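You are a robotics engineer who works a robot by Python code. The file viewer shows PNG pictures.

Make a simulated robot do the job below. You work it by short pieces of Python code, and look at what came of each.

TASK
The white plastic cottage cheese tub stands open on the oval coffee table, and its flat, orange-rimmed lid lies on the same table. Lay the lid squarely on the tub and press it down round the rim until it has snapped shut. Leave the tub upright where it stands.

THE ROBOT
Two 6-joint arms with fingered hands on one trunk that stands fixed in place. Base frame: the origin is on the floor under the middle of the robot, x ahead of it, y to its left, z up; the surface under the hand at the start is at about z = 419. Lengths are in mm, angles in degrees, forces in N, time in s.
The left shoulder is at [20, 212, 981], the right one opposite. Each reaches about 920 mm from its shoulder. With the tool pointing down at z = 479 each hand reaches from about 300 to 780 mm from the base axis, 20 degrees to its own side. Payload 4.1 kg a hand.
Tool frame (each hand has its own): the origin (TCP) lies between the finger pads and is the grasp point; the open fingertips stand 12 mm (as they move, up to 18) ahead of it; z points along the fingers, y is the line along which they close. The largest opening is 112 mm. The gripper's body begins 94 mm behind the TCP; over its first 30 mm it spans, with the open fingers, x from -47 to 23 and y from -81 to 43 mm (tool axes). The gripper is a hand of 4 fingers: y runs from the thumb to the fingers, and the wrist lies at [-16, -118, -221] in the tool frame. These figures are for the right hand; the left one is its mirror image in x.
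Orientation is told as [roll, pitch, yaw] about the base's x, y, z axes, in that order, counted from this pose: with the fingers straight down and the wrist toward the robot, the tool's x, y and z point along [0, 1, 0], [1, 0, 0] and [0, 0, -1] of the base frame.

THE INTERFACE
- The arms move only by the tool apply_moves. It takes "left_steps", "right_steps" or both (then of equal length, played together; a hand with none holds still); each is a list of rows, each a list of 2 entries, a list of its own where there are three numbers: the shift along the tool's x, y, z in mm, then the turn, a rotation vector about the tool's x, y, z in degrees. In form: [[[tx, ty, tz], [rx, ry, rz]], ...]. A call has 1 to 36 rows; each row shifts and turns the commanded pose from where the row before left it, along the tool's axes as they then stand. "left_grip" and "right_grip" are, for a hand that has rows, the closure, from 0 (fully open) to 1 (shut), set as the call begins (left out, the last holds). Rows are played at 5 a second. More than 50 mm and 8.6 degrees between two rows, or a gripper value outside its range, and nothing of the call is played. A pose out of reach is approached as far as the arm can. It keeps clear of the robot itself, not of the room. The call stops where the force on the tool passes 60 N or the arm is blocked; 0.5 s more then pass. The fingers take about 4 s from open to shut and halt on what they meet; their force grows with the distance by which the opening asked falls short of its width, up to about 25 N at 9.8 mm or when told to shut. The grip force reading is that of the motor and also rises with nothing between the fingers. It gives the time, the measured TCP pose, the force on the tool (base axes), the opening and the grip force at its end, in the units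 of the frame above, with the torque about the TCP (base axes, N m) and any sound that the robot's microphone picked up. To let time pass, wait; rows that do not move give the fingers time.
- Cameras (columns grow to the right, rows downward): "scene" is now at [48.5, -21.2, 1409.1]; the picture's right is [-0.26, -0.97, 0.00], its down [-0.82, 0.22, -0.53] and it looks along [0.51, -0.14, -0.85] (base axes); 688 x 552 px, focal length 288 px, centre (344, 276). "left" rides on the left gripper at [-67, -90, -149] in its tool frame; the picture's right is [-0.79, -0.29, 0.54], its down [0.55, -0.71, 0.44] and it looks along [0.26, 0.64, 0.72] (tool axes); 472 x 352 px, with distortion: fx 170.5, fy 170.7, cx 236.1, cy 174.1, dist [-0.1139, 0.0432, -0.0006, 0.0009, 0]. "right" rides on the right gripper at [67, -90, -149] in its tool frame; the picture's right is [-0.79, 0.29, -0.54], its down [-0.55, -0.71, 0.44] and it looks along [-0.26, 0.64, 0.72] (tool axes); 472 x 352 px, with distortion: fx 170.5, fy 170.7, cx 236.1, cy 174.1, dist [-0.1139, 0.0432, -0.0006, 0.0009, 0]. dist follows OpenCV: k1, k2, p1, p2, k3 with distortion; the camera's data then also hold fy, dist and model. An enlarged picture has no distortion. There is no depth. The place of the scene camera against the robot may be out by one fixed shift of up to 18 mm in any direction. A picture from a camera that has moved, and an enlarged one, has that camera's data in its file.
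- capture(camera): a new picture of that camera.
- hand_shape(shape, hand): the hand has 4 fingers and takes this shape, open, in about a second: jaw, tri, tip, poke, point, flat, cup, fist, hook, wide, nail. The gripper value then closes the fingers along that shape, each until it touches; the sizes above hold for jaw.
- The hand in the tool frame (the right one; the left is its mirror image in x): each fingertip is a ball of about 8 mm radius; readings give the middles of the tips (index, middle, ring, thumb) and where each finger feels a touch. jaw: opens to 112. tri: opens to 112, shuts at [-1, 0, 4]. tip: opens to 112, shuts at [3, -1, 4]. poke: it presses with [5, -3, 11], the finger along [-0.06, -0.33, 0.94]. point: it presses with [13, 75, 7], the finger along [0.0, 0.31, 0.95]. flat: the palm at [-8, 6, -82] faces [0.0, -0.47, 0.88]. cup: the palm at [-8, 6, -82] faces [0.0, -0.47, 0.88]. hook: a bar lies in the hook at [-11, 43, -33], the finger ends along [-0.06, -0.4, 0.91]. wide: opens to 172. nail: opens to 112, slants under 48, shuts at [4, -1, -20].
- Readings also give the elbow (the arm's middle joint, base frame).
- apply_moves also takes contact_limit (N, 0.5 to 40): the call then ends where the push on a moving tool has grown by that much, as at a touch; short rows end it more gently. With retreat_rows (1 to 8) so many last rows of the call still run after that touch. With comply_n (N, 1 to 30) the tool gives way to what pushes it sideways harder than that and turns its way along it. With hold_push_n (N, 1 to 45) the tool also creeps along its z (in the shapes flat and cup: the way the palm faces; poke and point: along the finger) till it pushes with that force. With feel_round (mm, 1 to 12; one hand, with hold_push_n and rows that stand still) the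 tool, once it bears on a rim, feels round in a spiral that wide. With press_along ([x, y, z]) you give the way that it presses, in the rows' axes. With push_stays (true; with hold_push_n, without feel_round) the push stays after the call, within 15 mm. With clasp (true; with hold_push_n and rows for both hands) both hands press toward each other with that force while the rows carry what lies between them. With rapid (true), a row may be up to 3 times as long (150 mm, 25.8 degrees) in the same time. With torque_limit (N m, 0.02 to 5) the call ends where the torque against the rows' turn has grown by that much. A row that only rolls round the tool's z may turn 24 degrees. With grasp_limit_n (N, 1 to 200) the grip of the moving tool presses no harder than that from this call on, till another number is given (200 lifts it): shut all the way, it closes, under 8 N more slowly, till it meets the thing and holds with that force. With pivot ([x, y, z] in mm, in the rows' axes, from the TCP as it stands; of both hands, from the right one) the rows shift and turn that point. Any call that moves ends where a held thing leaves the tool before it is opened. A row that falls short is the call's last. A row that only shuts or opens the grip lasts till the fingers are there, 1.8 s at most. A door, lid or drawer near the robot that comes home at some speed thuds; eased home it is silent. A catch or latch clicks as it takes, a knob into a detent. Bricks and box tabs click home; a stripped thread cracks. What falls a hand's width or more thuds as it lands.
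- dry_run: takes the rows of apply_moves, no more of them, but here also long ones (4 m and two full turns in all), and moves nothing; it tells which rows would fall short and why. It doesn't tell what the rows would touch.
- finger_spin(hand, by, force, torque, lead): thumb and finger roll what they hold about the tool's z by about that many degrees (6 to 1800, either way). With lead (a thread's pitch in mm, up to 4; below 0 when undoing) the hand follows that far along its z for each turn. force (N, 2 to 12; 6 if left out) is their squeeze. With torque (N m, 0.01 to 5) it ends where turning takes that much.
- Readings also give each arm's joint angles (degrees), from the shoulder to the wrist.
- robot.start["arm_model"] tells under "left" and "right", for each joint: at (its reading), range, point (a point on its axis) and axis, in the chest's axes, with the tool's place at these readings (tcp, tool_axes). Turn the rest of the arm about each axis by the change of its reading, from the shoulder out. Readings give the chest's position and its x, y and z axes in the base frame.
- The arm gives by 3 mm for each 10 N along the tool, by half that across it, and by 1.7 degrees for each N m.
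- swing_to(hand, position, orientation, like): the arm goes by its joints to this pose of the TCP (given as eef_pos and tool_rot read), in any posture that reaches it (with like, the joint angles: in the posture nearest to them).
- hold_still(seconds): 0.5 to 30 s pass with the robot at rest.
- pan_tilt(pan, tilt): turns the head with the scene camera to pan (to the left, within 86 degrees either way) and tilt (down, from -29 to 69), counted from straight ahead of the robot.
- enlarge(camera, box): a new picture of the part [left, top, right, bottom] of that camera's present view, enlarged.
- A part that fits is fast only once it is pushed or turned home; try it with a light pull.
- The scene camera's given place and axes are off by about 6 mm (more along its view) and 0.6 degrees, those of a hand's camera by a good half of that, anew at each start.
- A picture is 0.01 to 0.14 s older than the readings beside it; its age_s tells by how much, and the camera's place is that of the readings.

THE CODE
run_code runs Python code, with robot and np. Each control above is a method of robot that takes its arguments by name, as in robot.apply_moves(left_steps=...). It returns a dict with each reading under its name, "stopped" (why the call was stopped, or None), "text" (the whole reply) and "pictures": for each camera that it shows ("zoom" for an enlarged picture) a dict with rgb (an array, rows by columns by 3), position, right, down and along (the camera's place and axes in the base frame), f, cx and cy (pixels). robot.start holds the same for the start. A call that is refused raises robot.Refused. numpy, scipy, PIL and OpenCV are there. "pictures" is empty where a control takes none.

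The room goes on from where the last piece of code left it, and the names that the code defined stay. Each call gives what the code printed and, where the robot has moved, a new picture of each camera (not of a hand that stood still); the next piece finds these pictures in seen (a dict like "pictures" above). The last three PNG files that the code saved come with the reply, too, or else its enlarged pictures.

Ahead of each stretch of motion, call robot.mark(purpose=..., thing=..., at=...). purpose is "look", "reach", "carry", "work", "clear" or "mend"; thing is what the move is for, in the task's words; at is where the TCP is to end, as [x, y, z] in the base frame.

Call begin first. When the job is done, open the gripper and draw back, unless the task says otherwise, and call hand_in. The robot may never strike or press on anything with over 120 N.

Request:
begin()

```text
The code runs in /workdir/runs/start0.
t: 0.0
left_eef_pos: [484.4, 219.6, 654.8]
left_tool_rot: [-0.1, 0.0, 0.0]
left_force: [0.0, 0.1, 0.5]
left_moment: [0.0, -0.06, -0.01]
left_opening: 111.5
left_finger_force: 0.0
left_shape: jaw
left_fingertips: [[-11.7, 63.5, 3.7], [11.0, 63.7, 3.4], [33.2, 64.6, -0.5], [-0.1, -63.8, 2.5]]
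left_joint angles: [0.4, 53.9, 0.0, 122.8, 25.6, -38.4, -33.3]
left_elbow: [343.3, 278.0, 1156.6]
right_eef_pos: [533.8, -204.5, 686.3]
right_tool_rot: [-0.1, 0.0, 0.0]
right_force: [-1.1, -0.3, -0.3]
right_moment: [-0.02, -0.01, 0.02]
right_opening: 111.7
right_finger_force: 0.1
right_shape: jaw
right_fingertips: [[11.9, 62.9, 4.0], [-11.0, 64.3, 3.6], [-34.4, 64.0, 0.0], [-0.1, -63.9, 2.0]]
right_joint angles: [-1.9, 51.4, 0.0, 110.9, 41.2, -26.5, -48.8]
right_elbow: [332.8, -271.2, 1173.5]
chest position: [1.0, -0.4, 980.0]
chest axes: [[1.0, 0.0, 0.0], [0.0, 1.0, 0.0], [0.0, 0.0, 1.0]]
head pan, tilt: [-15.1, 58.2]
at 0 s; pictures: scene, right, left
```

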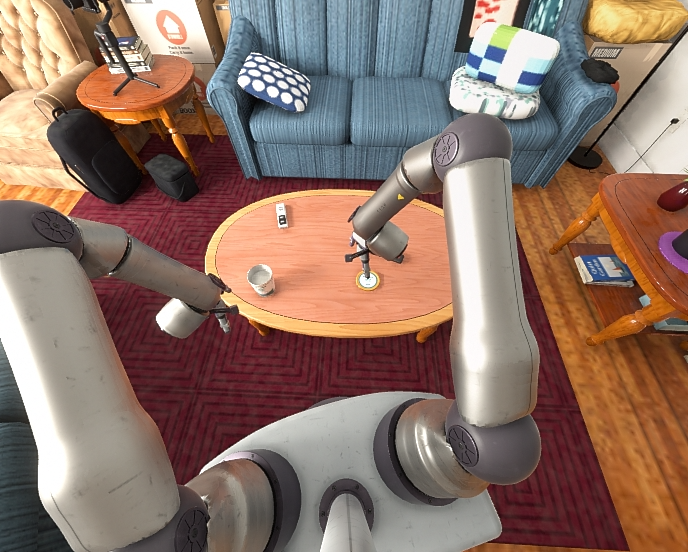

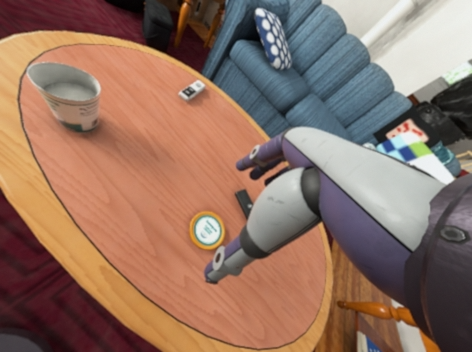

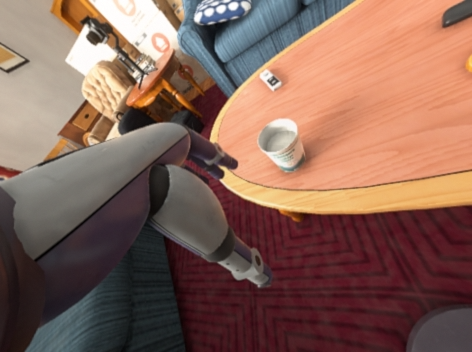

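```python
from PIL import Image
import cv2
S=robot.start
print(S.keys())
for k,p in S['pictures'].items():
    print(k,{a:b for a,b in p.items() if a!='rgb'})
def save(p,name): Image.fromarray(np.array(p['rgb']).astype(np.uint8)).save(name)
Z={}
r=robot.enlarge(camera='scene',box=[225,250,300,310]); Z['st']=r['pictures']['zoom']; print(r['text'])
r=robot.enlarge(camera='scene',box=[330,250,405,310]); Z['sl']=r['pictures']['zoom']
r=robot.enlarge(camera='right',box=[168,200,248,260]); Z['rl']=r['pictures']['zoom']
for k in Z:
    print(k,{a:b for a,b in Z[k].items() if a!='rgb'},Z[k]['rgb'].shape); save(Z[k],k+'.png')
print(S['arm_model'])
```

```text
dict_keys(['stopped', 'text', 't', 'left_eef_pos', 'left_tool_rot', 'left_force', 'left_moment', 'left_opening', 'left_finger_force', 'left_shape', 'left_fingertips', 'left_joint angles', 'left_elbow', 'right_eef_pos', 'right_tool_rot', 'right_force', 'right_moment', 'right_opening', 'right_finger_force', 'right_shape', 'right_fingertips', 'right_joint angles', 'right_elbow', 'chest position', 'chest axes', 'head pan, tilt', 'pictures', 'arm_model'])
scene {'position': array([  48.5,  -21.2, 1409.1]), 'right': array([-0.2608, -0.9654,  0.    ]), 'down': array([-0.8202,  0.2216, -0.5273]), 'along': array([ 0.5091, -0.1375, -0.8497]), 'f': 288.1, 'cx': 344.0, 'cy': 276.0, 'age_s': 0.116}
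right {'position': array([ 444.2, -138.3,  836.5]), 'right': array([ 0.2854, -0.792 ,  0.5397]), 'down': array([-0.711 , -0.5526, -0.4349]), 'along': array([ 0.6427, -0.2596, -0.7208]), 'f': 170.5, 'cx': 236.1, 'cy': 174.1, 'fy': 170.7, 'dist': array([-0.1139,  0.0432, -0.0006,  0.0009,  0.    ]), 'model': 'radial', 'age_s': 0.104}
left {'position': array([395.1, 154.8, 804.4]), 'right': array([-0.2868, -0.7927, -0.5378]), 'down': array([-0.7092,  0.5531, -0.4371]), 'along': array([ 0.6441,  0.256 , -0.7209]), 'f': 170.5, 'cx': 236.1, 'cy': 174.1, 'fy': 170.7, 'dist': array([-0.1139,  0.0432, -0.0006,  0.0009,  0.    ]), 'model': 'radial', 'age_s': 0.097}
9.17 times; it has an f, cx and cy of its own
st {'position': array([  48.5,  -21.2, 1409.1]), 'right': array([-0.2608, -0.9654,  0.    ]), 'down': array([-0.8202,  0.2216, -0.5273]), 'along': array([ 0.5091, -0.1375, -0.8497]), 'f': 2643.0, 'cx': 1091.6, 'cy': 239.3, 'age_s': 0.116} (552, 688, 3)
sl {'position': array([  48.5,  -21.2, 1409.1]), 'right': array([-0.2608, -0.9654,  0.    ]), 'down': array([-0.8202,  0.2216, -0.5273]), 'along': array([ 0.5091, -0.1375, -0.8497]), 'f': 2643.0, 'cx': 128.4, 'cy': 239.3, 'age_s': 0.116} (552, 688, 3)
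rl {'position': array([ 444.2, -138.3,  836.5]), 'right': array([ 0.2854, -0.792 ,  0.5397]), 'down': array([-0.711 , -0.5526, -0.4349]), 'along': array([ 0.6427, -0.2596, -0.7208]), 'f': 936.0, 'cx': 398.2, 'cy': -142.3, 'age_s': 0.104} (351, 472, 3)
{'left': {'at': [0.44, 53.9, 0.0, 122.81, 25.58, -38.37, -33.29], 'range': [[-129.0, 129.0], [-84.0, 118.0], [0.0, 0.0], [2.0, 147.0], [-164.0, 164.0], [-115.0, 115.0], [-172.0, 172.0]], 'point': [[20.0, 156.6, -151.4], [20.0, 211.9, 0.0], [110.2, 235.1, 61.6], [342.1, 279.4, 177.6], [383.6, 249.7, 95.2], [367.1, 236.7, -104.7], [409.3, 236.6, -160.6]], 'axis': [[0.0, 0.3429, 0.9394], [-0.0078, 0.9393, -0.3429], [0.0, 0.0, 0.0], [-0.0078, 0.9393, -0.3429], [-0.0575, 0.3419, 0.938], [-0.438, 0.8357, -0.3314], [-0.602, 0.0012, 0.7985]], 'slides': [False, False, False, False, False, False, False], 'tcp': [485.4, 219.9, -326.0], 'tool_axes': [[0.0004, 1.0, -0.0012], [1.0, -0.0004, 0.0002], [0.0002, -0.0012, -1.0]]}, 'right': {'at': [-1.93, 51.4, 0.0, 110.9, 41.16, -26.52, -48.85], 'range': [[-129.0, 129.0], [-84.0, 118.0], [0.0, 0.0], [2.0, 147.0], [-164.0, 164.0], [-115.0, 115.0], [-172.0, 172.0]], 'point': [[20.0, -156.6, -151.4], [20.0, -211.9, 0.0], [107.2, -233.0, 66.5], [333.4, -271.9, 195.1], [395.3, -244.4, 125.8], [415.7, -221.3, -72.8], [457.8, -221.3, -128.7]], 'axis': [[0.0, 0.3429, -0.9394], [-0.0337, 0.9388, 0.3427], [0.0, 0.0, 0.0], [-0.0337, 0.9388, 0.3427], [0.3039, 0.3363, -0.8914], [0.6012, 0.6581, 0.4533], [0.6019, 0.0001, -0.7986]], 'slides': [False, False, False, False, False, False, False], 'tcp': [533.9, -204.8, -294.1], 'tool_axes': [[-0.0001, 1.0, 0.0001], [1.0, 0.0001, 0.0001], [0.0001, 0.0001, -1.0]]}}
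at 0 s; pictures: st.png, sl.png, rl.png
```

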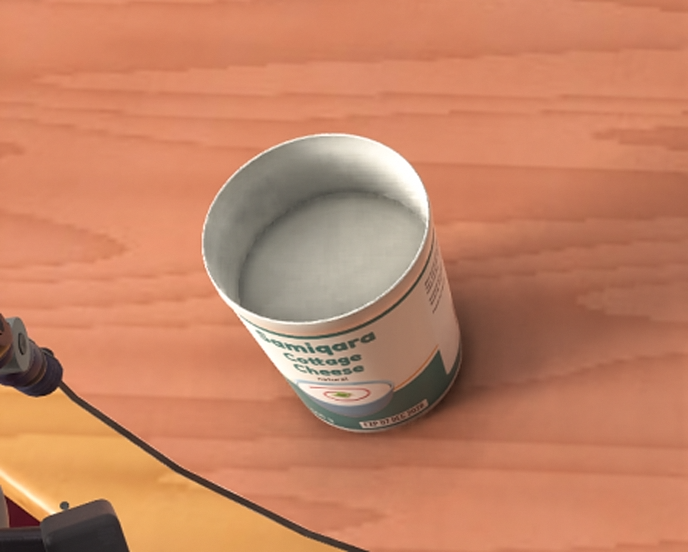

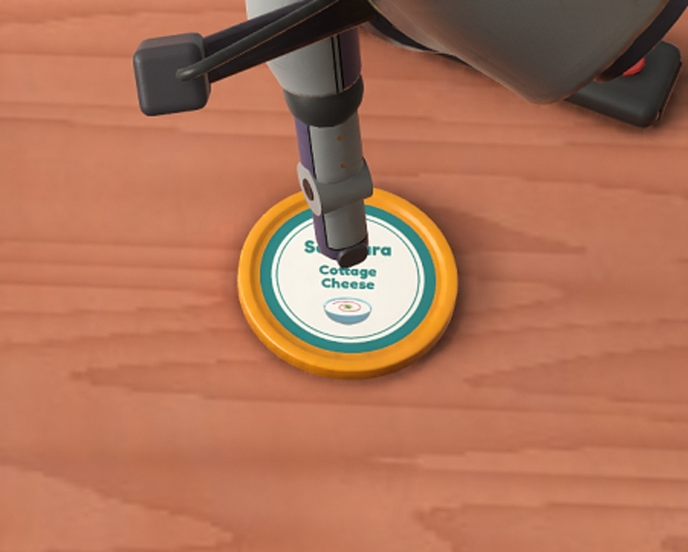

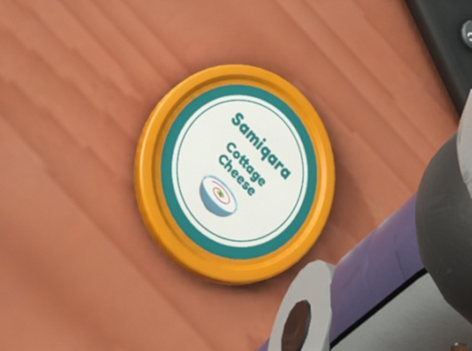

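```python
r=robot.enlarge(camera='right',box=[10,50,122,140]); Z['rt']=r['pictures']['zoom']
r=robot.enlarge(camera='left',box=[237,110,327,180]); Z['lt']=r['pictures']['zoom']
r=robot.enlarge(camera='scene',box=[200,170,480,350]); Z['sa']=r['pictures']['zoom']
for k in ['rt','lt','sa']:
    print(k,{a:b for a,b in Z[k].items() if a!='rgb'},Z[k]['rgb'].shape)
    im=Image.fromarray(Z[k]['rgb'].astype(np.uint8)); 
    if k!='sa': im=im.resize((im.width*2,im.height*2),Image.BICUBIC)
    im.save(k+'.png')
```

```text
rt {'position': array([ 444.2, -138.3,  836.5]), 'right': array([ 0.2854, -0.792 ,  0.5397]), 'down': array([-0.711 , -0.5526, -0.4349]), 'along': array([ 0.6427, -0.2596, -0.7208]), 'f': 610.4, 'cx': 880.4, 'cy': 478.7, 'age_s': 0.104} (351, 472, 3)
lt {'position': array([395.1, 154.8, 804.4]), 'right': array([-0.2868, -0.7927, -0.5378]), 'down': array([-0.7092,  0.5531, -0.4371]), 'along': array([ 0.6441,  0.256 , -0.7209]), 'f': 820.9, 'cx': 5.6, 'cy': 321.1, 'age_s': 0.097} (351, 472, 3)
sa {'position': array([  48.5,  -21.2, 1409.1]), 'right': array([-0.2608, -0.9654,  0.    ]), 'down': array([-0.8202,  0.2216, -0.5273]), 'along': array([ 0.5091, -0.1375, -0.8497]), 'f': 707.9, 'cx': 353.8, 'cy': 315.3, 'age_s': 0.116} (552, 688, 3)
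at 0 s; pictures: rt.png, lt.png, sa.png
```

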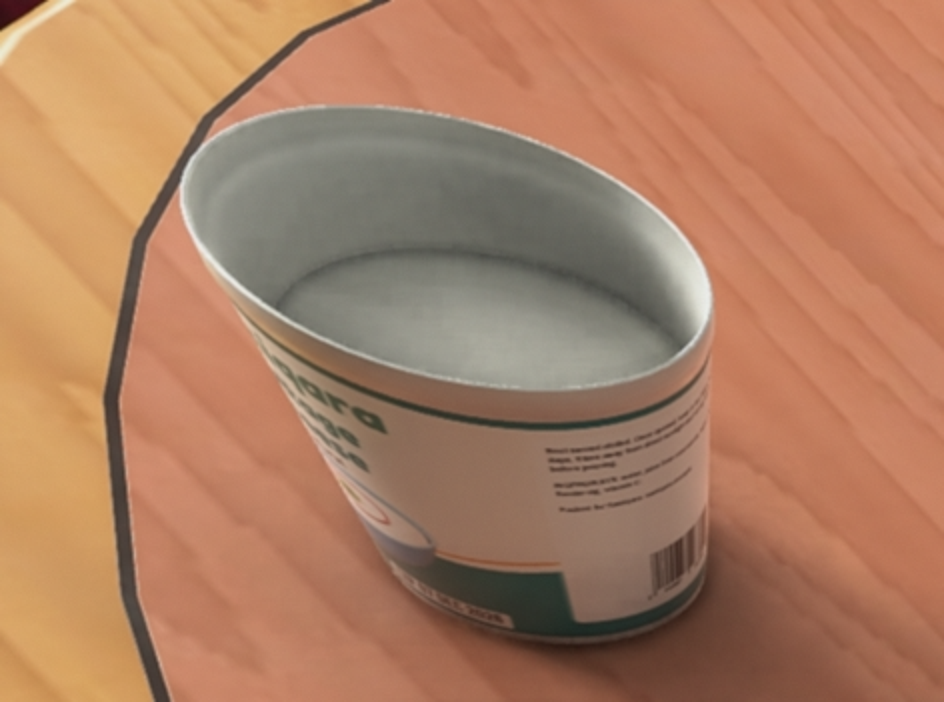

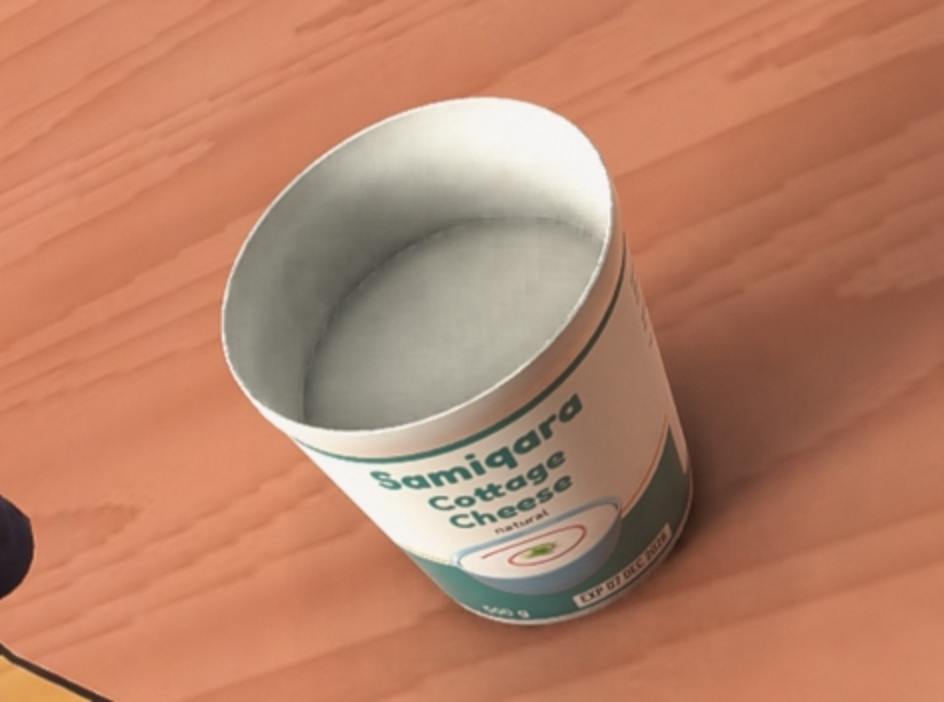

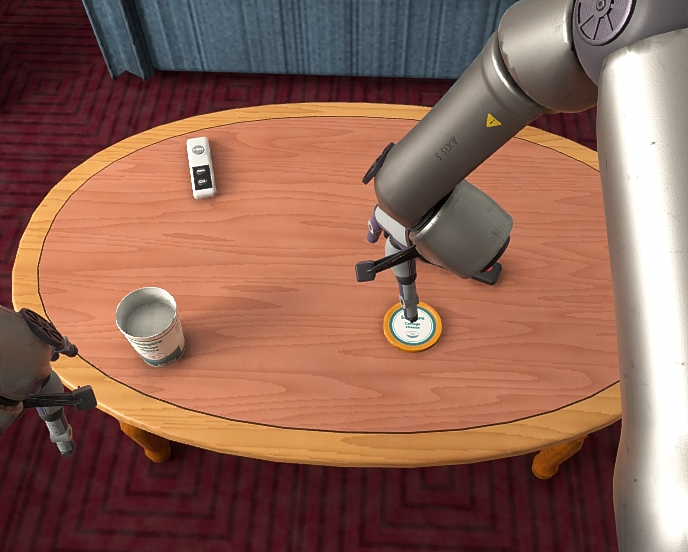

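```python
from scipy.optimize import least_squares
from scipy.spatial.transform import Rotation as Rot
def ray(p,u,v):
    u=np.atleast_1d(u).astype(float);v=np.atleast_1d(v).astype(float)
    if 'dist' in p:
        K=np.array([[p['f'],0,p['cx']],[0,p['fy'],p['cy']],[0,0,1]])
        q=cv2.undistortPoints(np.stack([u,v],1)[:,None,:],K,np.array(p['dist']))[:,0]
        x,y=q[:,0],q[:,1]
    else:
        x=(u-p['cx'])/p['f'];y=(v-p['cy'])/p['f']
    d=x[:,None]*p['right']+y[:,None]*p['down']+p['along']
    return d/np.linalg.norm(d,axis=1)[:,None]
def onz(p,pts,z):
    pts=np.array(pts,float).reshape(-1,2)
    d=ray(p,pts[:,0],pts[:,1]); t=(z-p['position'][2])/d[:,2]
    return p['position']+d*t[:,None]
def proj(p,P):
    P=np.array(P,float).reshape(-1,3)-p['position']
    x=P@p['right'];y=P@p['down'];z=P@p['along']
    if 'dist' in p:
        K=np.array([[p['f'],0,p['cx']],[0,p['fy'],p['cy']],[0,0,1]])
        return cv2.projectPoints(np.stack([x,y,z],1),np.zeros(3),np.zeros(3),K,np.array(p['dist']))[0][:,0]
    return np.stack([p['cx']+p['f']*x/z,p['cy']+p['f']*y/z],1)
rim={'st':np.array([(202,243),(212,205),(240,168),(280,143),(330,133),(380,143),(415,172),(431,215),(420,258),(390,292),(350,315),(305,324),(260,318),(222,292)]),
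'rt':np.array([(181,192),(200,145),(260,114),(340,104),(440,112),(540,140),(630,187),(690,243),(713,300),(690,352),(640,379),(560,392),(460,386),(360,358),(280,318),(220,268)])/2,
'lt':np.array([(221,322),(240,252),(300,176),(390,118),(480,97),(550,110),(598,153),(617,215),(598,285),(545,352),(470,405),(400,428),(340,433),(280,420),(238,381)])/2}
def res(x,keys):
    out=[]
    for k in keys:
        P=onz(Z[k],rim[k],x[2]); out+=list(np.hypot(P[:,0]-x[0],P[:,1]-x[1])-x[3])
    return np.array(out)
for keys in (['st','rt','lt'],['rt','lt'],['st','rt'],['st','lt']):
    s=least_squares(res,[630,130,520,45],args=(keys,)); print(keys,s.x,np.std(s.fun))
def circ(P):
    s=least_squares(lambda x:np.hypot(P[:,0]-x[0],P[:,1]-x[1])-x[2],[*P[:,:2].mean(0),40]); return s.x.round(1),np.std(s.fun).round(2)
for z in (510,520,530):
    for k in rim: print(z,k,circ(onz(Z[k],rim[k],z)))
base={'st':np.array([(325,422),(360,432),(400,426),(435,406),(458,375)]),'rt':np.array([(420,600),(480,630),(560,644),(640,636),(690,610),(707,575)])/2,'lt':np.array([(465,610),(520,625),(580,617),(640,583),(680,540),(694,495)])/2}
for k in base: print('base',k,circ(onz(Z[k],base[k],419)))
teal={'sl':np.array([(260,276),(272,236),(298,212),(390,211),(424,240),(436,278),(424,316),(392,343),(350,353),(306,344),(273,316)]),
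'rl':np.array([(161,172),(170,130),(195,97),(235,84),(275,95),(303,125),(316,170),(306,216),(277,248),(237,260),(195,246),(170,214)])}
for z in (421,425,430):
    for k in teal: print(z,k,circ(onz(Z[k],teal[k],z)))
outer={'sl':np.array([(237,278),(250,232),(285,198),(400,194),(443,228),(458,280),(445,330),(405,366),(350,379),(295,368),(252,330)]),
'rl':np.array([(135,172),(146,117),(180,79),(235,64),(285,78),(320,115),(336,172),(322,232),(285,270),(237,285),(185,269),(148,226)])}
for z in (421,425,430):
    for k in teal: print('o',z,k,circ(onz(Z[k],outer[k],z)))
```

```text
['st', 'rt', 'lt'] [666.78925663 129.98249764 527.27712601  45.05623809] 2.4916526320467023
['rt', 'lt'] [670.88532642 131.25157708 525.15719256  45.67892941] 0.522141267168476
['st', 'rt'] [664.88405751 128.52065225 528.66128958  44.59434202] 2.5936103377126365
['st', 'lt'] [657.35110581 129.95295512 536.79437933  44.05287552] 2.200187688572878
510 st (array([674.1, 132.1,  45.3]), np.float64(0.35))
510 rt (array([681.9, 144.4,  47.5]), np.float64(0.31))
510 lt (array([685.9, 130. ,  48.6]), np.float64(0.37))
520 st (array([667.1, 130.4,  44.8]), np.float64(0.35))
520 rt (array([674.7, 135.7,  46. ]), np.float64(0.3))
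520 lt (array([676. , 130.8,  47. ]), np.float64(0.35))
530 st (array([660.2, 128.7,  44.3]), np.float64(0.34))
530 rt (array([667.4, 127.1,  44.6]), np.float64(0.29))
530 lt (array([666.1, 131.6,  45.3]), np.float64(0.34))
base st (array([664.4, 129.5,  36.5]), np.float64(0.05))
base rt (array([669.8, 129.1,  36.6]), np.float64(0.2))
base lt (array([668.9, 131.8,  37.7]), np.float64(0.2))
421 sl (array([ 597.7, -268.5,   38.6]), np.float64(0.41))
421 rl (array([ 600.3, -273.4,   39.2]), np.float64(0.37))
425 sl (array([ 595.4, -267.5,   38.5]), np.float64(0.41))
425 rl (array([ 598.8, -272.1,   38.8]), np.float64(0.37))
430 sl (array([ 592.7, -266.3,   38.3]), np.float64(0.4))
430 rl (array([ 597. , -270.4,   38.4]), np.float64(0.37))
o 421 sl (array([ 596.1, -268.2,   49.3]), np.float64(0.96))
o 421 rl (array([ 600.5, -273. ,   50. ]), np.float64(0.5))
o 425 sl (array([ 593.9, -267.2,   49.1]), np.float64(0.96))
o 425 rl (array([ 599. , -271.7,   49.5]), np.float64(0.5))
o 430 sl (array([ 591.1, -265.9,   48.9]), np.float64(0.96))
o 430 rl (array([ 597.1, -270. ,   48.9]), np.float64(0.49))
at 0 s; pictures: none, as the robot has not moved
```

```python
R0=np.array([[0,1,0],[1,0,0],[0,0,-1.]]).T
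def Rof(rpy): return Rot.from_euler('xyz',rpy,degrees=True).as_matrix()@R0
def rpyof(R): return Rot.from_matrix(R@R0.T).as_euler('xyz',degrees=True)
def rows_from(poses):
    rows=[]
    for (p0,Ra),(p1,Rb) in zip(poses[:-1],poses[1:]):
        rows.append([(Ra.T@(np.array(p1)-p0)).tolist(),Rot.from_matrix(Ra.T@Rb).as_rotvec(degrees=True).tolist()])
    return rows
def line(p0,Ra,p1,Rb,n):
    rv=Rot.from_matrix(Ra.T@Rb).as_rotvec()
    return [(np.array(p0)+(np.array(p1)-p0)*s,Ra@Rot.from_rotvec(rv*s).as_matrix()) for s in np.linspace(0,1,n+1)]
pR=np.array(S['right_eef_pos']);RR=Rof(S['right_tool_rot'])
for z in (537,560):
  for rpy in ([0,0,20],[0,-1,20],[5,-1,12],[7,-1.5,8],[10,-2,4]):
    r=robot.dry_run(right_steps=rows_from(line(pR,RR,[670,131,z],Rof(rpy),12)))
    w=np.array([670,131,z])+Rof(rpy)@np.array([-16,-118,-221])
    print(z,rpy,np.linalg.norm(w-[21,-212.3,980]).round(1),r['text'])
print(onz(Z['sl'],[(570,100),(650,126),(682,50)],425))
r=robot.enlarge(camera='right',box=[184,208,234,254]); Z['rl2']=r['pictures']['zoom']
im=Image.fromarray(Z['rl2']['rgb'].astype(np.uint8)); im.resize((im.width*2,im.height*2),Image.BICUBIC).save('rl2.png')
r=robot.enlarge(camera='scene',box=[350,266,386,295]); Z['sl2']=r['pictures']['zoom'];save(Z['sl2'],'sl2.png')
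r=robot.enlarge(camera='left',box=[432,45,472,80]); Z['ll']=r['pictures']['zoom'];save(Z['ll'],'ll.png')
```

```text
537 [0, 0, 20] 654.0 every row is in reach
right fingertips at the last pose, as now bent (base frame): [[725.0, 164.0, 534.0], [734.0, 143.0, 534.0], [742.0, 121.0, 538.0], [610.0, 109.0, 536.0]]
537 [0, -1, 20] 651.1 every row is in reach
right fingertips at the last pose, as now bent (base frame): [[725.0, 164.0, 535.0], [734.0, 143.0, 535.0], [742.0, 121.0, 539.0], [610.0, 109.0, 535.0]]
537 [5, -1, 12] 648.2 every row is in reach
right fingertips at the last pose, as now bent (base frame): [[729.0, 156.0, 536.0], [735.0, 134.0, 534.0], [740.0, 111.0, 536.0], [608.0, 118.0, 534.0]]
537 [7, -1.5, 8] 645.3 every row is in reach
right fingertips at the last pose, as now bent (base frame): [[731.0, 152.0, 537.0], [735.0, 130.0, 534.0], [738.0, 107.0, 535.0], [607.0, 122.0, 534.0]]
537 [10, -2, 4] 641.2 every row is in reach
right fingertips at the last pose, as now bent (base frame): [[732.0, 148.0, 538.0], [735.0, 125.0, 534.0], [736.0, 102.0, 534.0], [606.0, 127.0, 534.0]]
560 [0, 0, 20] 646.5 every row is in reach
right fingertips at the last pose, as now bent (base frame): [[725.0, 164.0, 557.0], [734.0, 143.0, 557.0], [742.0, 121.0, 561.0], [610.0, 109.0, 559.0]]
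560 [0, -1, 20] 643.5 every row is in reach
right fingertips at the last pose, as now bent (base frame): [[725.0, 164.0, 558.0], [734.0, 143.0, 558.0], [742.0, 121.0, 562.0], [610.0, 109.0, 558.0]]
560 [5, -1, 12] 640.5 every row is in reach
right fingertips at the last pose, as now bent (base frame): [[729.0, 156.0, 559.0], [735.0, 134.0, 557.0], [740.0, 111.0, 559.0], [608.0, 118.0, 557.0]]
560 [7, -1.5, 8] 637.5 every row is in reach
right fingertips at the last pose, as now bent (base frame): [[731.0, 152.0, 560.0], [735.0, 130.0, 557.0], [738.0, 106.0, 558.0], [607.0, 122.0, 557.0]]
560 [10, -2, 4] 633.2 every row is in reach
right fingertips at the last pose, as now bent (base frame): [[732.0, 148.0, 561.0], [735.0, 125.0, 557.0], [736.0, 102.0, 557.0], [606.0, 127.0, 557.0]]
[[ 657.64864659 -392.95016472  425.        ]
 [ 634.8355733  -422.79324895  425.        ]
 [ 670.54415527 -452.18326702  425.        ]]
at 0 s; pictures: scene, rl2.png, sl2.png, ll.png
```

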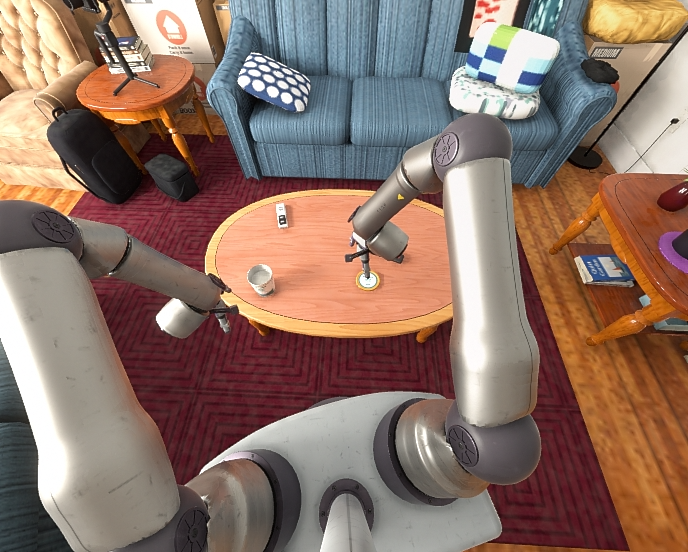

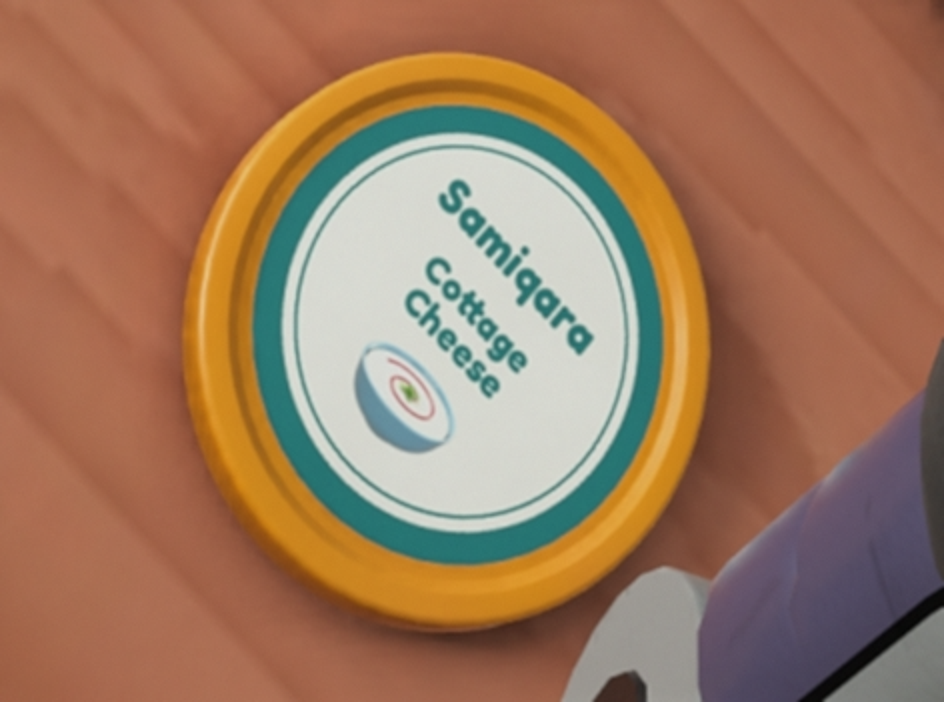

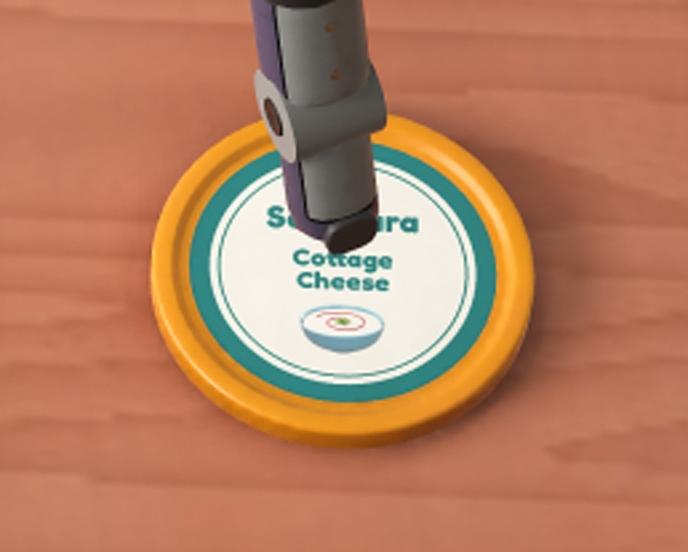

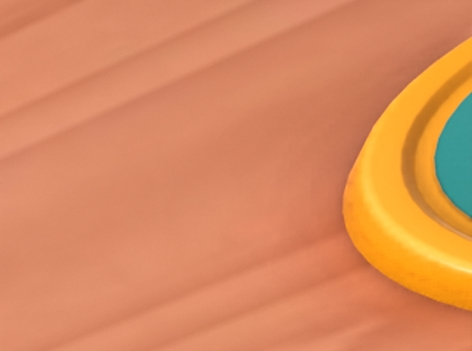

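```python
def smooth(p0,Ra,p1,Rb,n):
    rv=Rot.from_matrix(Ra.T@Rb).as_rotvec()
    ss=[0.5-0.5*np.cos(np.pi*t) for t in np.linspace(0,1,n+1)]
    return [(np.array(p0)+(np.array(p1)-p0)*s,Ra@Rot.from_rotvec(rv*s).as_matrix()) for s in ss]
robot.mark(purpose='reach',thing='orange-rimmed lid',at=[598,-272,431])
r=robot.hand_shape(shape='tri',hand='right'); print(r['text'])
p1=np.array([598,-271.5,472.]);R1=Rof([0,-1,0])
r=robot.apply_moves(right_steps=rows_from(smooth(pR,RR,p1,R1,10)),right_grip=0); print(r['text'])
pR,RR=p1,R1
```

```text
t: 0.9
left_eef_pos: [484.4, 219.6, 654.8]
left_tool_rot: [-0.1, 0.0, 0.0]
left_force: [-0.8, 0.2, -0.7]
left_moment: [0.01, -0.02, -0.01]
left_opening: 111.5
left_finger_force: 0.0
left_shape: jaw
left_fingertips: [[-11.7, 63.5, 3.7], [11.0, 63.7, 3.4], [33.2, 64.6, -0.5], [-0.1, -63.8, 2.5]]
left_joint angles: [0.4, 53.9, 0.0, 122.8, 25.6, -38.4, -33.3]
left_elbow: [343.3, 278.0, 1156.6]
right_eef_pos: [533.8, -204.5, 686.3]
right_tool_rot: [-0.1, 0.0, 0.0]
right_force: [0.4, -0.3, -0.2]
right_moment: [0.01, -0.01, 0.01]
right_opening: 111.8
right_finger_force: 0.0
right_shape: tri
right_fingertips: [[11.9, 62.9, 4.0], [-11.0, 64.3, 3.6], [-27.3, -18.5, -36.2], [-0.1, -63.9, 2.0]]
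right_joint angles: [-1.9, 51.4, 0.0, 110.9, 41.2, -26.5, -48.8]
right_elbow: [332.8, -271.2, 1173.5]
chest position: [1.0, -0.4, 980.0]
chest axes: [[1.0, 0.0, 0.0], [0.0, 1.0, 0.0], [0.0, 0.0, 1.0]]
head pan, tilt: [-15.1, 58.2]
t: 3.3
left_eef_pos: [484.4, 219.6, 654.8]
left_tool_rot: [-0.1, 0.0, 0.0]
left_force: [0.3, -0.1, 0.7]
left_moment: [-0.02, 0.0, -0.01]
left_opening: 111.5
left_finger_force: 0.0
left_shape: jaw
left_fingertips: [[-11.7, 63.5, 3.7], [11.0, 63.7, 3.4], [33.2, 64.6, -0.5], [-0.1, -63.8, 2.5]]
left_joint angles: [0.4, 53.9, 0.0, 122.8, 25.6, -38.4, -33.3]
left_elbow: [343.3, 278.0, 1156.6]
right_eef_pos: [597.6, -268.9, 472.8]
right_tool_rot: [0.2, -0.9, 0.3]
right_force: [-0.1, -0.4, -0.6]
right_moment: [0.03, -0.02, -0.05]
right_opening: 111.8
right_finger_force: 0.1
right_shape: tri
right_fingertips: [[11.9, 62.9, 4.0], [-11.0, 64.3, 3.6], [-26.7, -21.5, -45.2], [-0.1, -63.9, 2.0]]
right_joint angles: [13.4, 82.3, 0.0, 78.3, 17.3, -23.0, -38.9]
right_elbow: [383.2, -300.9, 963.6]
right joints allow a turn about the tool's z of: [100.0, -30.0]
chest position: [1.0, -0.4, 980.0]
chest axes: [[1.0, 0.0, 0.0], [0.0, 1.0, 0.0], [0.0, 0.0, 1.0]]
head pan, tilt: [-15.1, 58.2]
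at 3 s; pictures: scene, right
```

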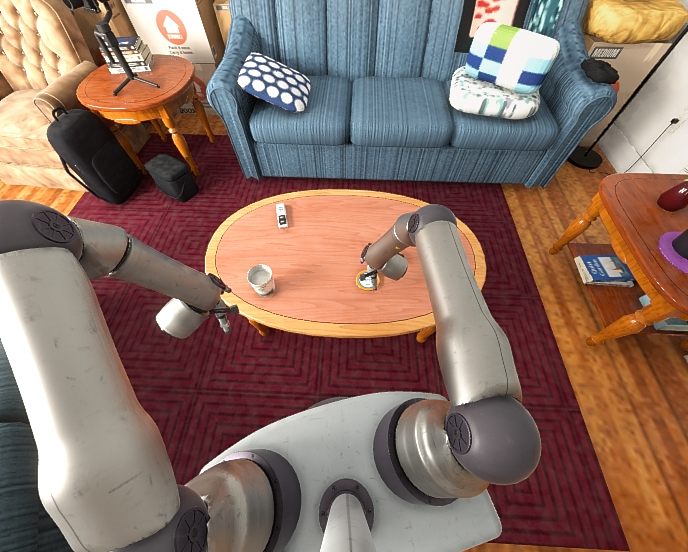

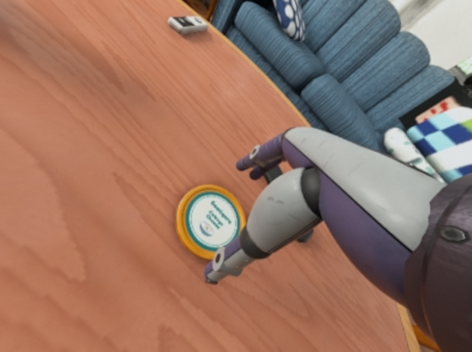

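```python
def zoom(cam,box,name,scale=None):
    r=robot.enlarge(camera=cam,box=box); p=r['pictures']['zoom']; Z[name]=p
    im=Image.fromarray(p['rgb'].astype(np.uint8))
    if scale is None: scale=1 if cam=='scene' else 2
    im.resize((im.width*scale,im.height*scale),Image.BICUBIC).save(name+'.png'); return p
p=zoom('right',[160,175,265,275],'rl3')
print({a:b for a,b in p.items() if a!='rgb'})
from scipy.ndimage import map_coordinates, gaussian_filter
def teal_edge(p,c,z,r0=38.6,w=4,angs=np.arange(0,360,5)):
    im=p['rgb'].astype(float); g=gaussian_filter(im[...,0]-im[...,2],0.7)
    pts=[]
    for a in np.radians(angs):
        rr=np.linspace(r0-w,r0+w,81)
        uv=proj(p,np.stack([c[0]+rr*np.cos(a),c[1]+rr*np.sin(a),np.full_like(rr,z)],1))
        if uv.min()<1 or uv[:,0].max()>im.shape[1]-2 or uv[:,1].max()>im.shape[0]-2: continue
        v=map_coordinates(g,[uv[:,1]-.5,uv[:,0]-.5],order=1)
        i0=np.argmin(v)
        if v[i0]>-35 or v[i0:].max()<90: continue
        th=(v[i0]+v[i0:].max())/2-10
        j=i0+np.argmax(v[i0:]>th)
        pts.append(uv[j])
    return np.array(pts)
T={k:teal_edge(Z[k],(598.5,-272),425) for k in ('rl2','rl3')}
for z in (421,423,425,427,429):
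    print(z,[(k,len(T[k]),circ(onz(Z[k],T[k],z))) for k in T])
zoom('scene',[340,245,405,300],'sl3');
```

```text
{'position': array([ 507. , -204.6,  621.9]), 'right': array([ 0.2821, -0.7934,  0.5393]), 'down': array([-0.7025, -0.5538, -0.4471]), 'along': array([ 0.6534, -0.2527, -0.7136]), 'f': 564.9, 'cx': 319.8, 'cy': -3.0, 'age_s': 0.101}
421 [('rl2', 72, (array([ 600.4, -273.8,   39.3]), np.float64(0.04))), ('rl3', 58, (array([ 602.4, -272.1,   40.1]), np.float64(0.07)))]
423 [('rl2', 72, (array([ 599.7, -273.1,   39.1]), np.float64(0.04))), ('rl3', 58, (array([ 601.5, -271.5,   39.7]), np.float64(0.07)))]
425 [('rl2', 72, (array([ 598.9, -272.5,   38.9]), np.float64(0.04))), ('rl3', 58, (array([ 600.5, -270.8,   39.3]), np.float64(0.07)))]
427 [('rl2', 72, (array([ 598.2, -271.8,   38.7]), np.float64(0.04))), ('rl3', 58, (array([ 599.6, -270.1,   38.9]), np.float64(0.07)))]
429 [('rl2', 72, (array([ 597.4, -271.2,   38.5]), np.float64(0.04))), ('rl3', 58, (array([ 598.6, -269.4,   38.5]), np.float64(0.07)))]
at 3 s; pictures: rl3.png, sl3.png
```

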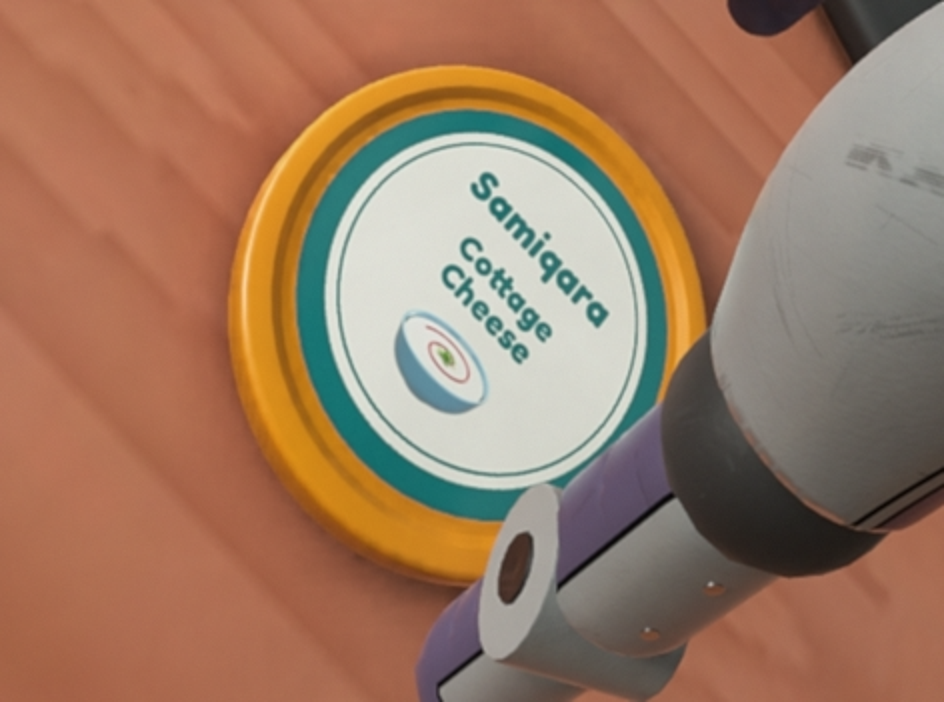

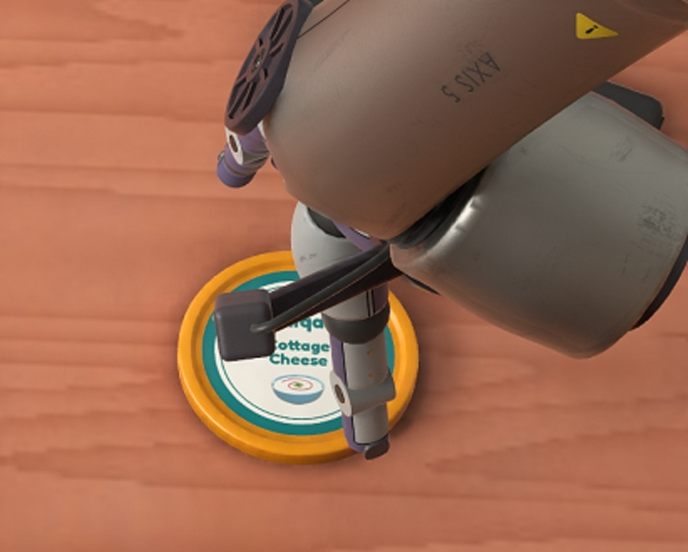

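```python
def show(r,h='right'):
    print('t',r['t'],'stopped',r['stopped'])
    for l in r['text'].split('\n'):
        if not l.startswith(('left' if h=='right' else 'right','chest','head','t:')): print('  ',l)
poses=[(pR,RR)]+[(np.array([599,-271,z]),RR) for z in (464,454,445,439,436,434,432.5,431.5,430.5,429.5,428.5)]
r=robot.apply_moves(right_steps=rows_from(poses),contact_limit=3); show(r)
zoom('right',[150,140,310,295],'rl4');zoom('scene',[340,250,405,305],'sl4');
```

```text
t 6.3 stopped None
   right_eef_pos: [599.5, -271.0, 430.0]
   right_tool_rot: [0.1, -1.0, 0.2]
   right_force: [-0.2, 0.1, 1.7]
   right_moment: [0.0, -0.01, -0.02]
   right_opening: 111.8
   right_finger_force: 0.0
   right_shape: tri
   right_fingertips: [[11.9, 62.9, 4.0], [-11.0, 64.3, 3.6], [-26.7, -21.5, -45.2], [-0.5, -65.5, 1.9]]
   right_touch: [-, [-12.5, 67.8, 11.6], -, [0.4, -65.4, 10.1]]
   right_joint angles: [15.0, 88.9, 0.0, 70.6, 15.2, -21.8, -38.4]
   right_elbow: [381.8, -294.6, 920.1]
   right joints allow a turn about the tool's z of: [90.0, -20.0]
at 6 s; pictures: scene, right, rl4.png, sl4.png
```

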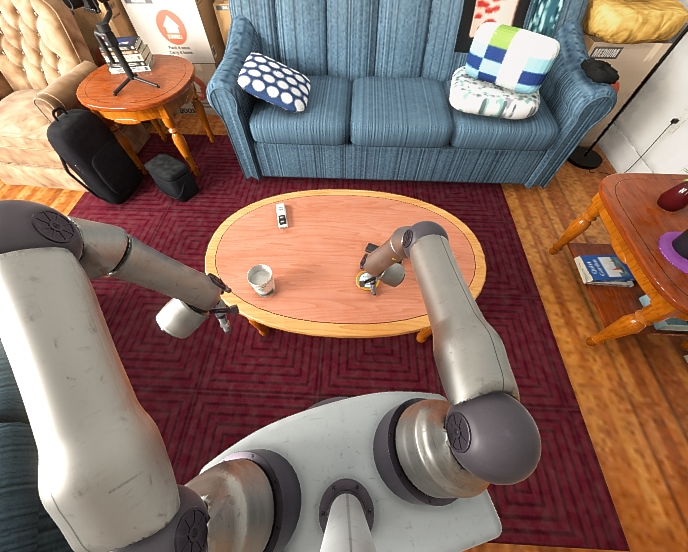

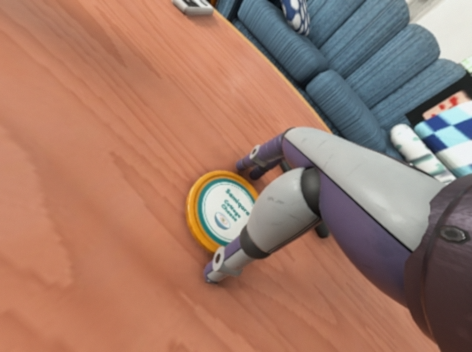

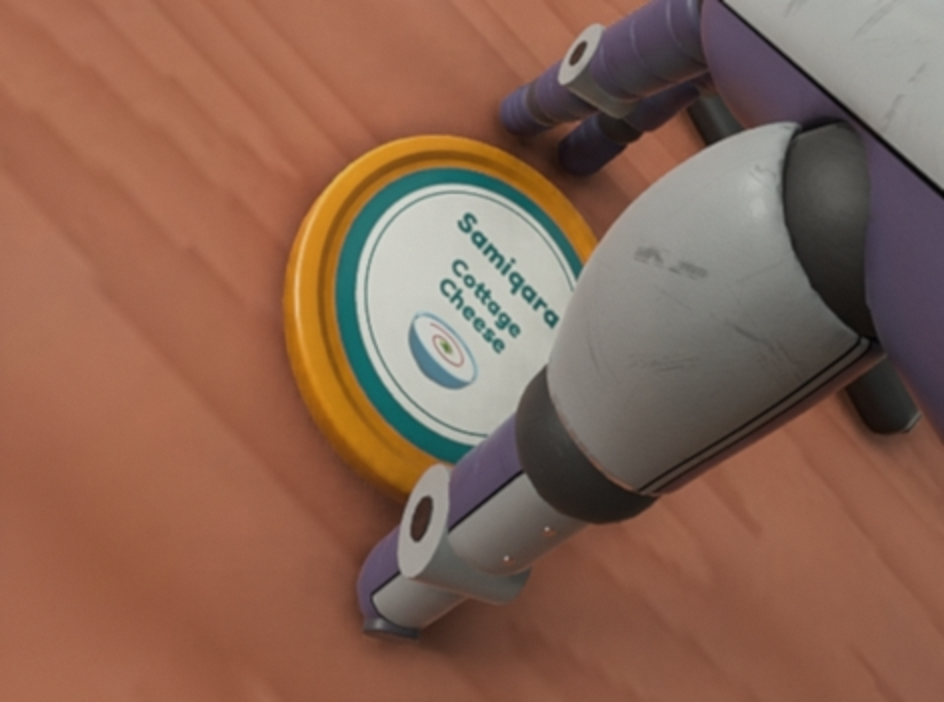

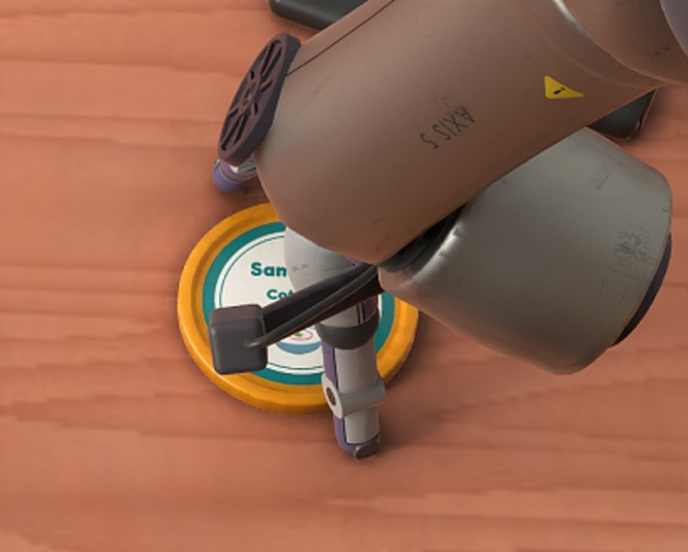

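```python
pR=poses[-1][0]
poses=[(pR,RR)]+[(np.array([599,-271,z]),RR) for z in (429.3,430,430,430,430,430,430,430)]
r=robot.apply_moves(right_steps=rows_from(poses),right_grip=1,grasp_limit_n=8); show(r); pR=poses[-1][0]
zoom('right',[150,140,310,295],'rl5');zoom('scene',[340,250,405,305],'sl5');
```

```text
t 9.3 stopped None
   right_eef_pos: [598.9, -270.8, 430.8]
   right_tool_rot: [0.2, -0.7, 0.2]
   right_force: [-0.1, 0.2, 4.3]
   right_mean force: [-0.03, 0.05, 3.23]
   right_moment: [-0.03, 0.12, 0.04]
   right_opening: 94.1
   right_finger_force: 8.2
   right_shape: tri
   right_fingertips: [[10.9, 52.8, 5.2], [-10.8, 52.2, 4.4], [-28.3, -23.7, -63.1], [0.8, -56.0, 3.5]]
   right_touch: [[9.9, 47.5, 5.1], [-11.1, 47.3, 5.8], -, [1.0, -51.6, 5.5]]
   right_joint angles: [15.0, 88.6, 0.0, 70.7, 15.6, -21.6, -38.7]
   right_elbow: [377.8, -293.7, 921.7]
   right joints allow a turn about the tool's z of: [90.0, -20.0]
at 9 s; pictures: scene, right, rl5.png, sl5.png
```

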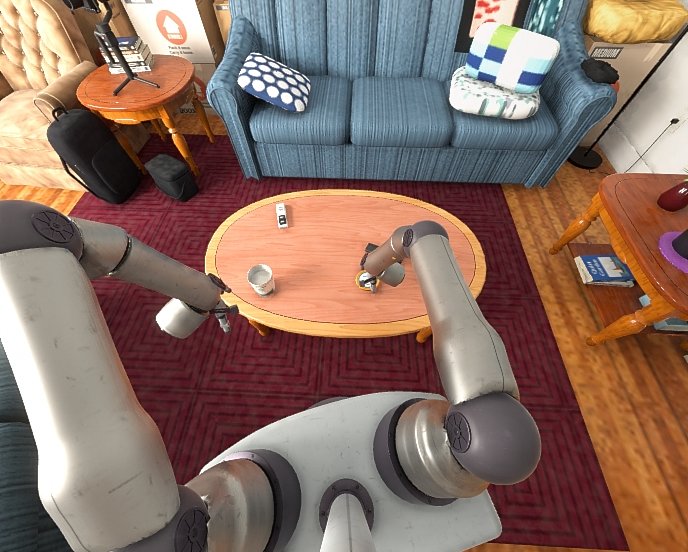

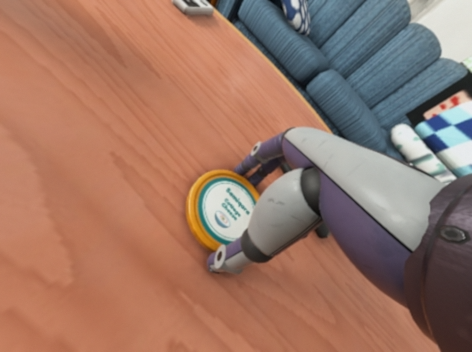

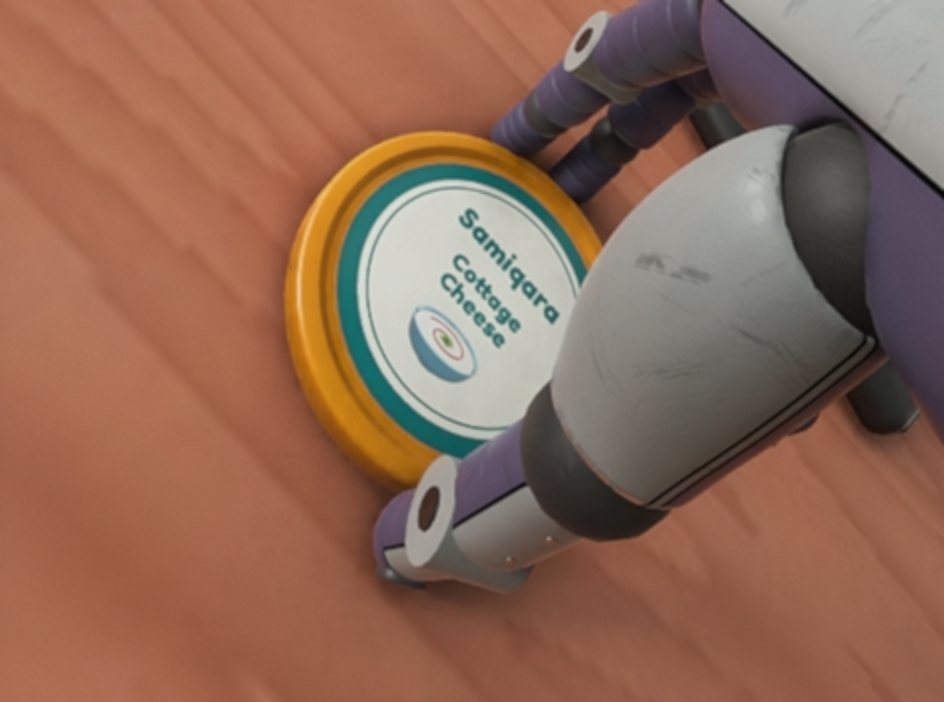

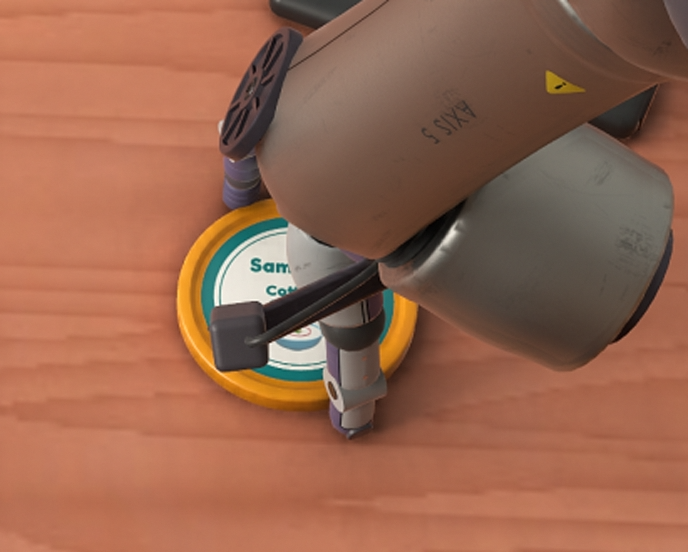

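```python
G=r
Rg=Rof(G['right_tool_rot']); pg=np.array(G['right_eef_pos'])
t5=teal_edge(Z['rl5'],(599.5,-270),428)
for z in (426,428,430): print(z,circ(onz(Z['rl5'],t5,z)))
def bez(P,s):
    P=[np.array(x,float) for x in P]
    while len(P)>1: P=[a*(1-s)+b*s for a,b in zip(P[:-1],P[1:])]
    return P[0]
CP=[pR,[599,-271,560],[615,-130,590],[660,90,590],[670.5,131.5,562]]
n=22
poses=[]
for t in np.linspace(0,1,n+1):
    s=0.5-0.5*np.cos(np.pi*t)
    P=bez(CP,s); f=(P[1]+271)/402.5
    poses.append((P,Rof([0.1*f,-1+0.2*f,27*f])))
rows=rows_from(poses)
print([p[0].round().tolist() for p in poses]); print(max(np.linalg.norm(x[0]) for x in rows))
print(robot.dry_run(right_steps=rows+[[[0,0,15],[0,0,0]],[[0,0,15],[0,0,0]],[[0,0,5],[0,0,0]]])['text'])
```

```text
426 (array([ 600.5, -269.8,   39.3]), np.float64(0.13))
428 (array([ 599.3, -269. ,   38.8]), np.float64(0.13))
430 (array([ 598.1, -268.1,   38.3]), np.float64(0.12))
[[599.0, -271.0, 430.0], [599.0, -271.0, 433.0], [599.0, -271.0, 440.0], [599.0, -269.0, 452.0], [600.0, -266.0, 468.0], [601.0, -259.0, 485.0], [602.0, -247.0, 503.0], [604.0, -230.0, 521.0], [608.0, -206.0, 537.0], [613.0, -177.0, 551.0], [618.0, -142.0, 562.0], [625.0, -103.0, 571.0], [632.0, -62.0, 576.0], [639.0, -22.0, 579.0], [646.0, 16.0, 580.0], [653.0, 49.0, 579.0], [658.0, 76.0, 576.0], [663.0, 97.0, 573.0], [666.0, 112.0, 570.0], [668.0, 122.0, 567.0], [670.0, 128.0, 564.0], [670.0, 131.0, 563.0], [670.0, 132.0, 562.0]]
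41.669389660302066
right hand would fall short: row 20, 23 (row 20: joint 6 at its end (1 is at the shoulder); short by 6.0 mm and 1.0 degrees; another posture of the arm reaches the last pose)
right fingertips at the last pose, as now bent (base frame): [[713.0, 166.0, 524.0], [722.0, 146.0, 525.0], [662.0, 96.0, 590.0], [621.0, 107.0, 523.0]]
at 9 s; pictures: scene
```

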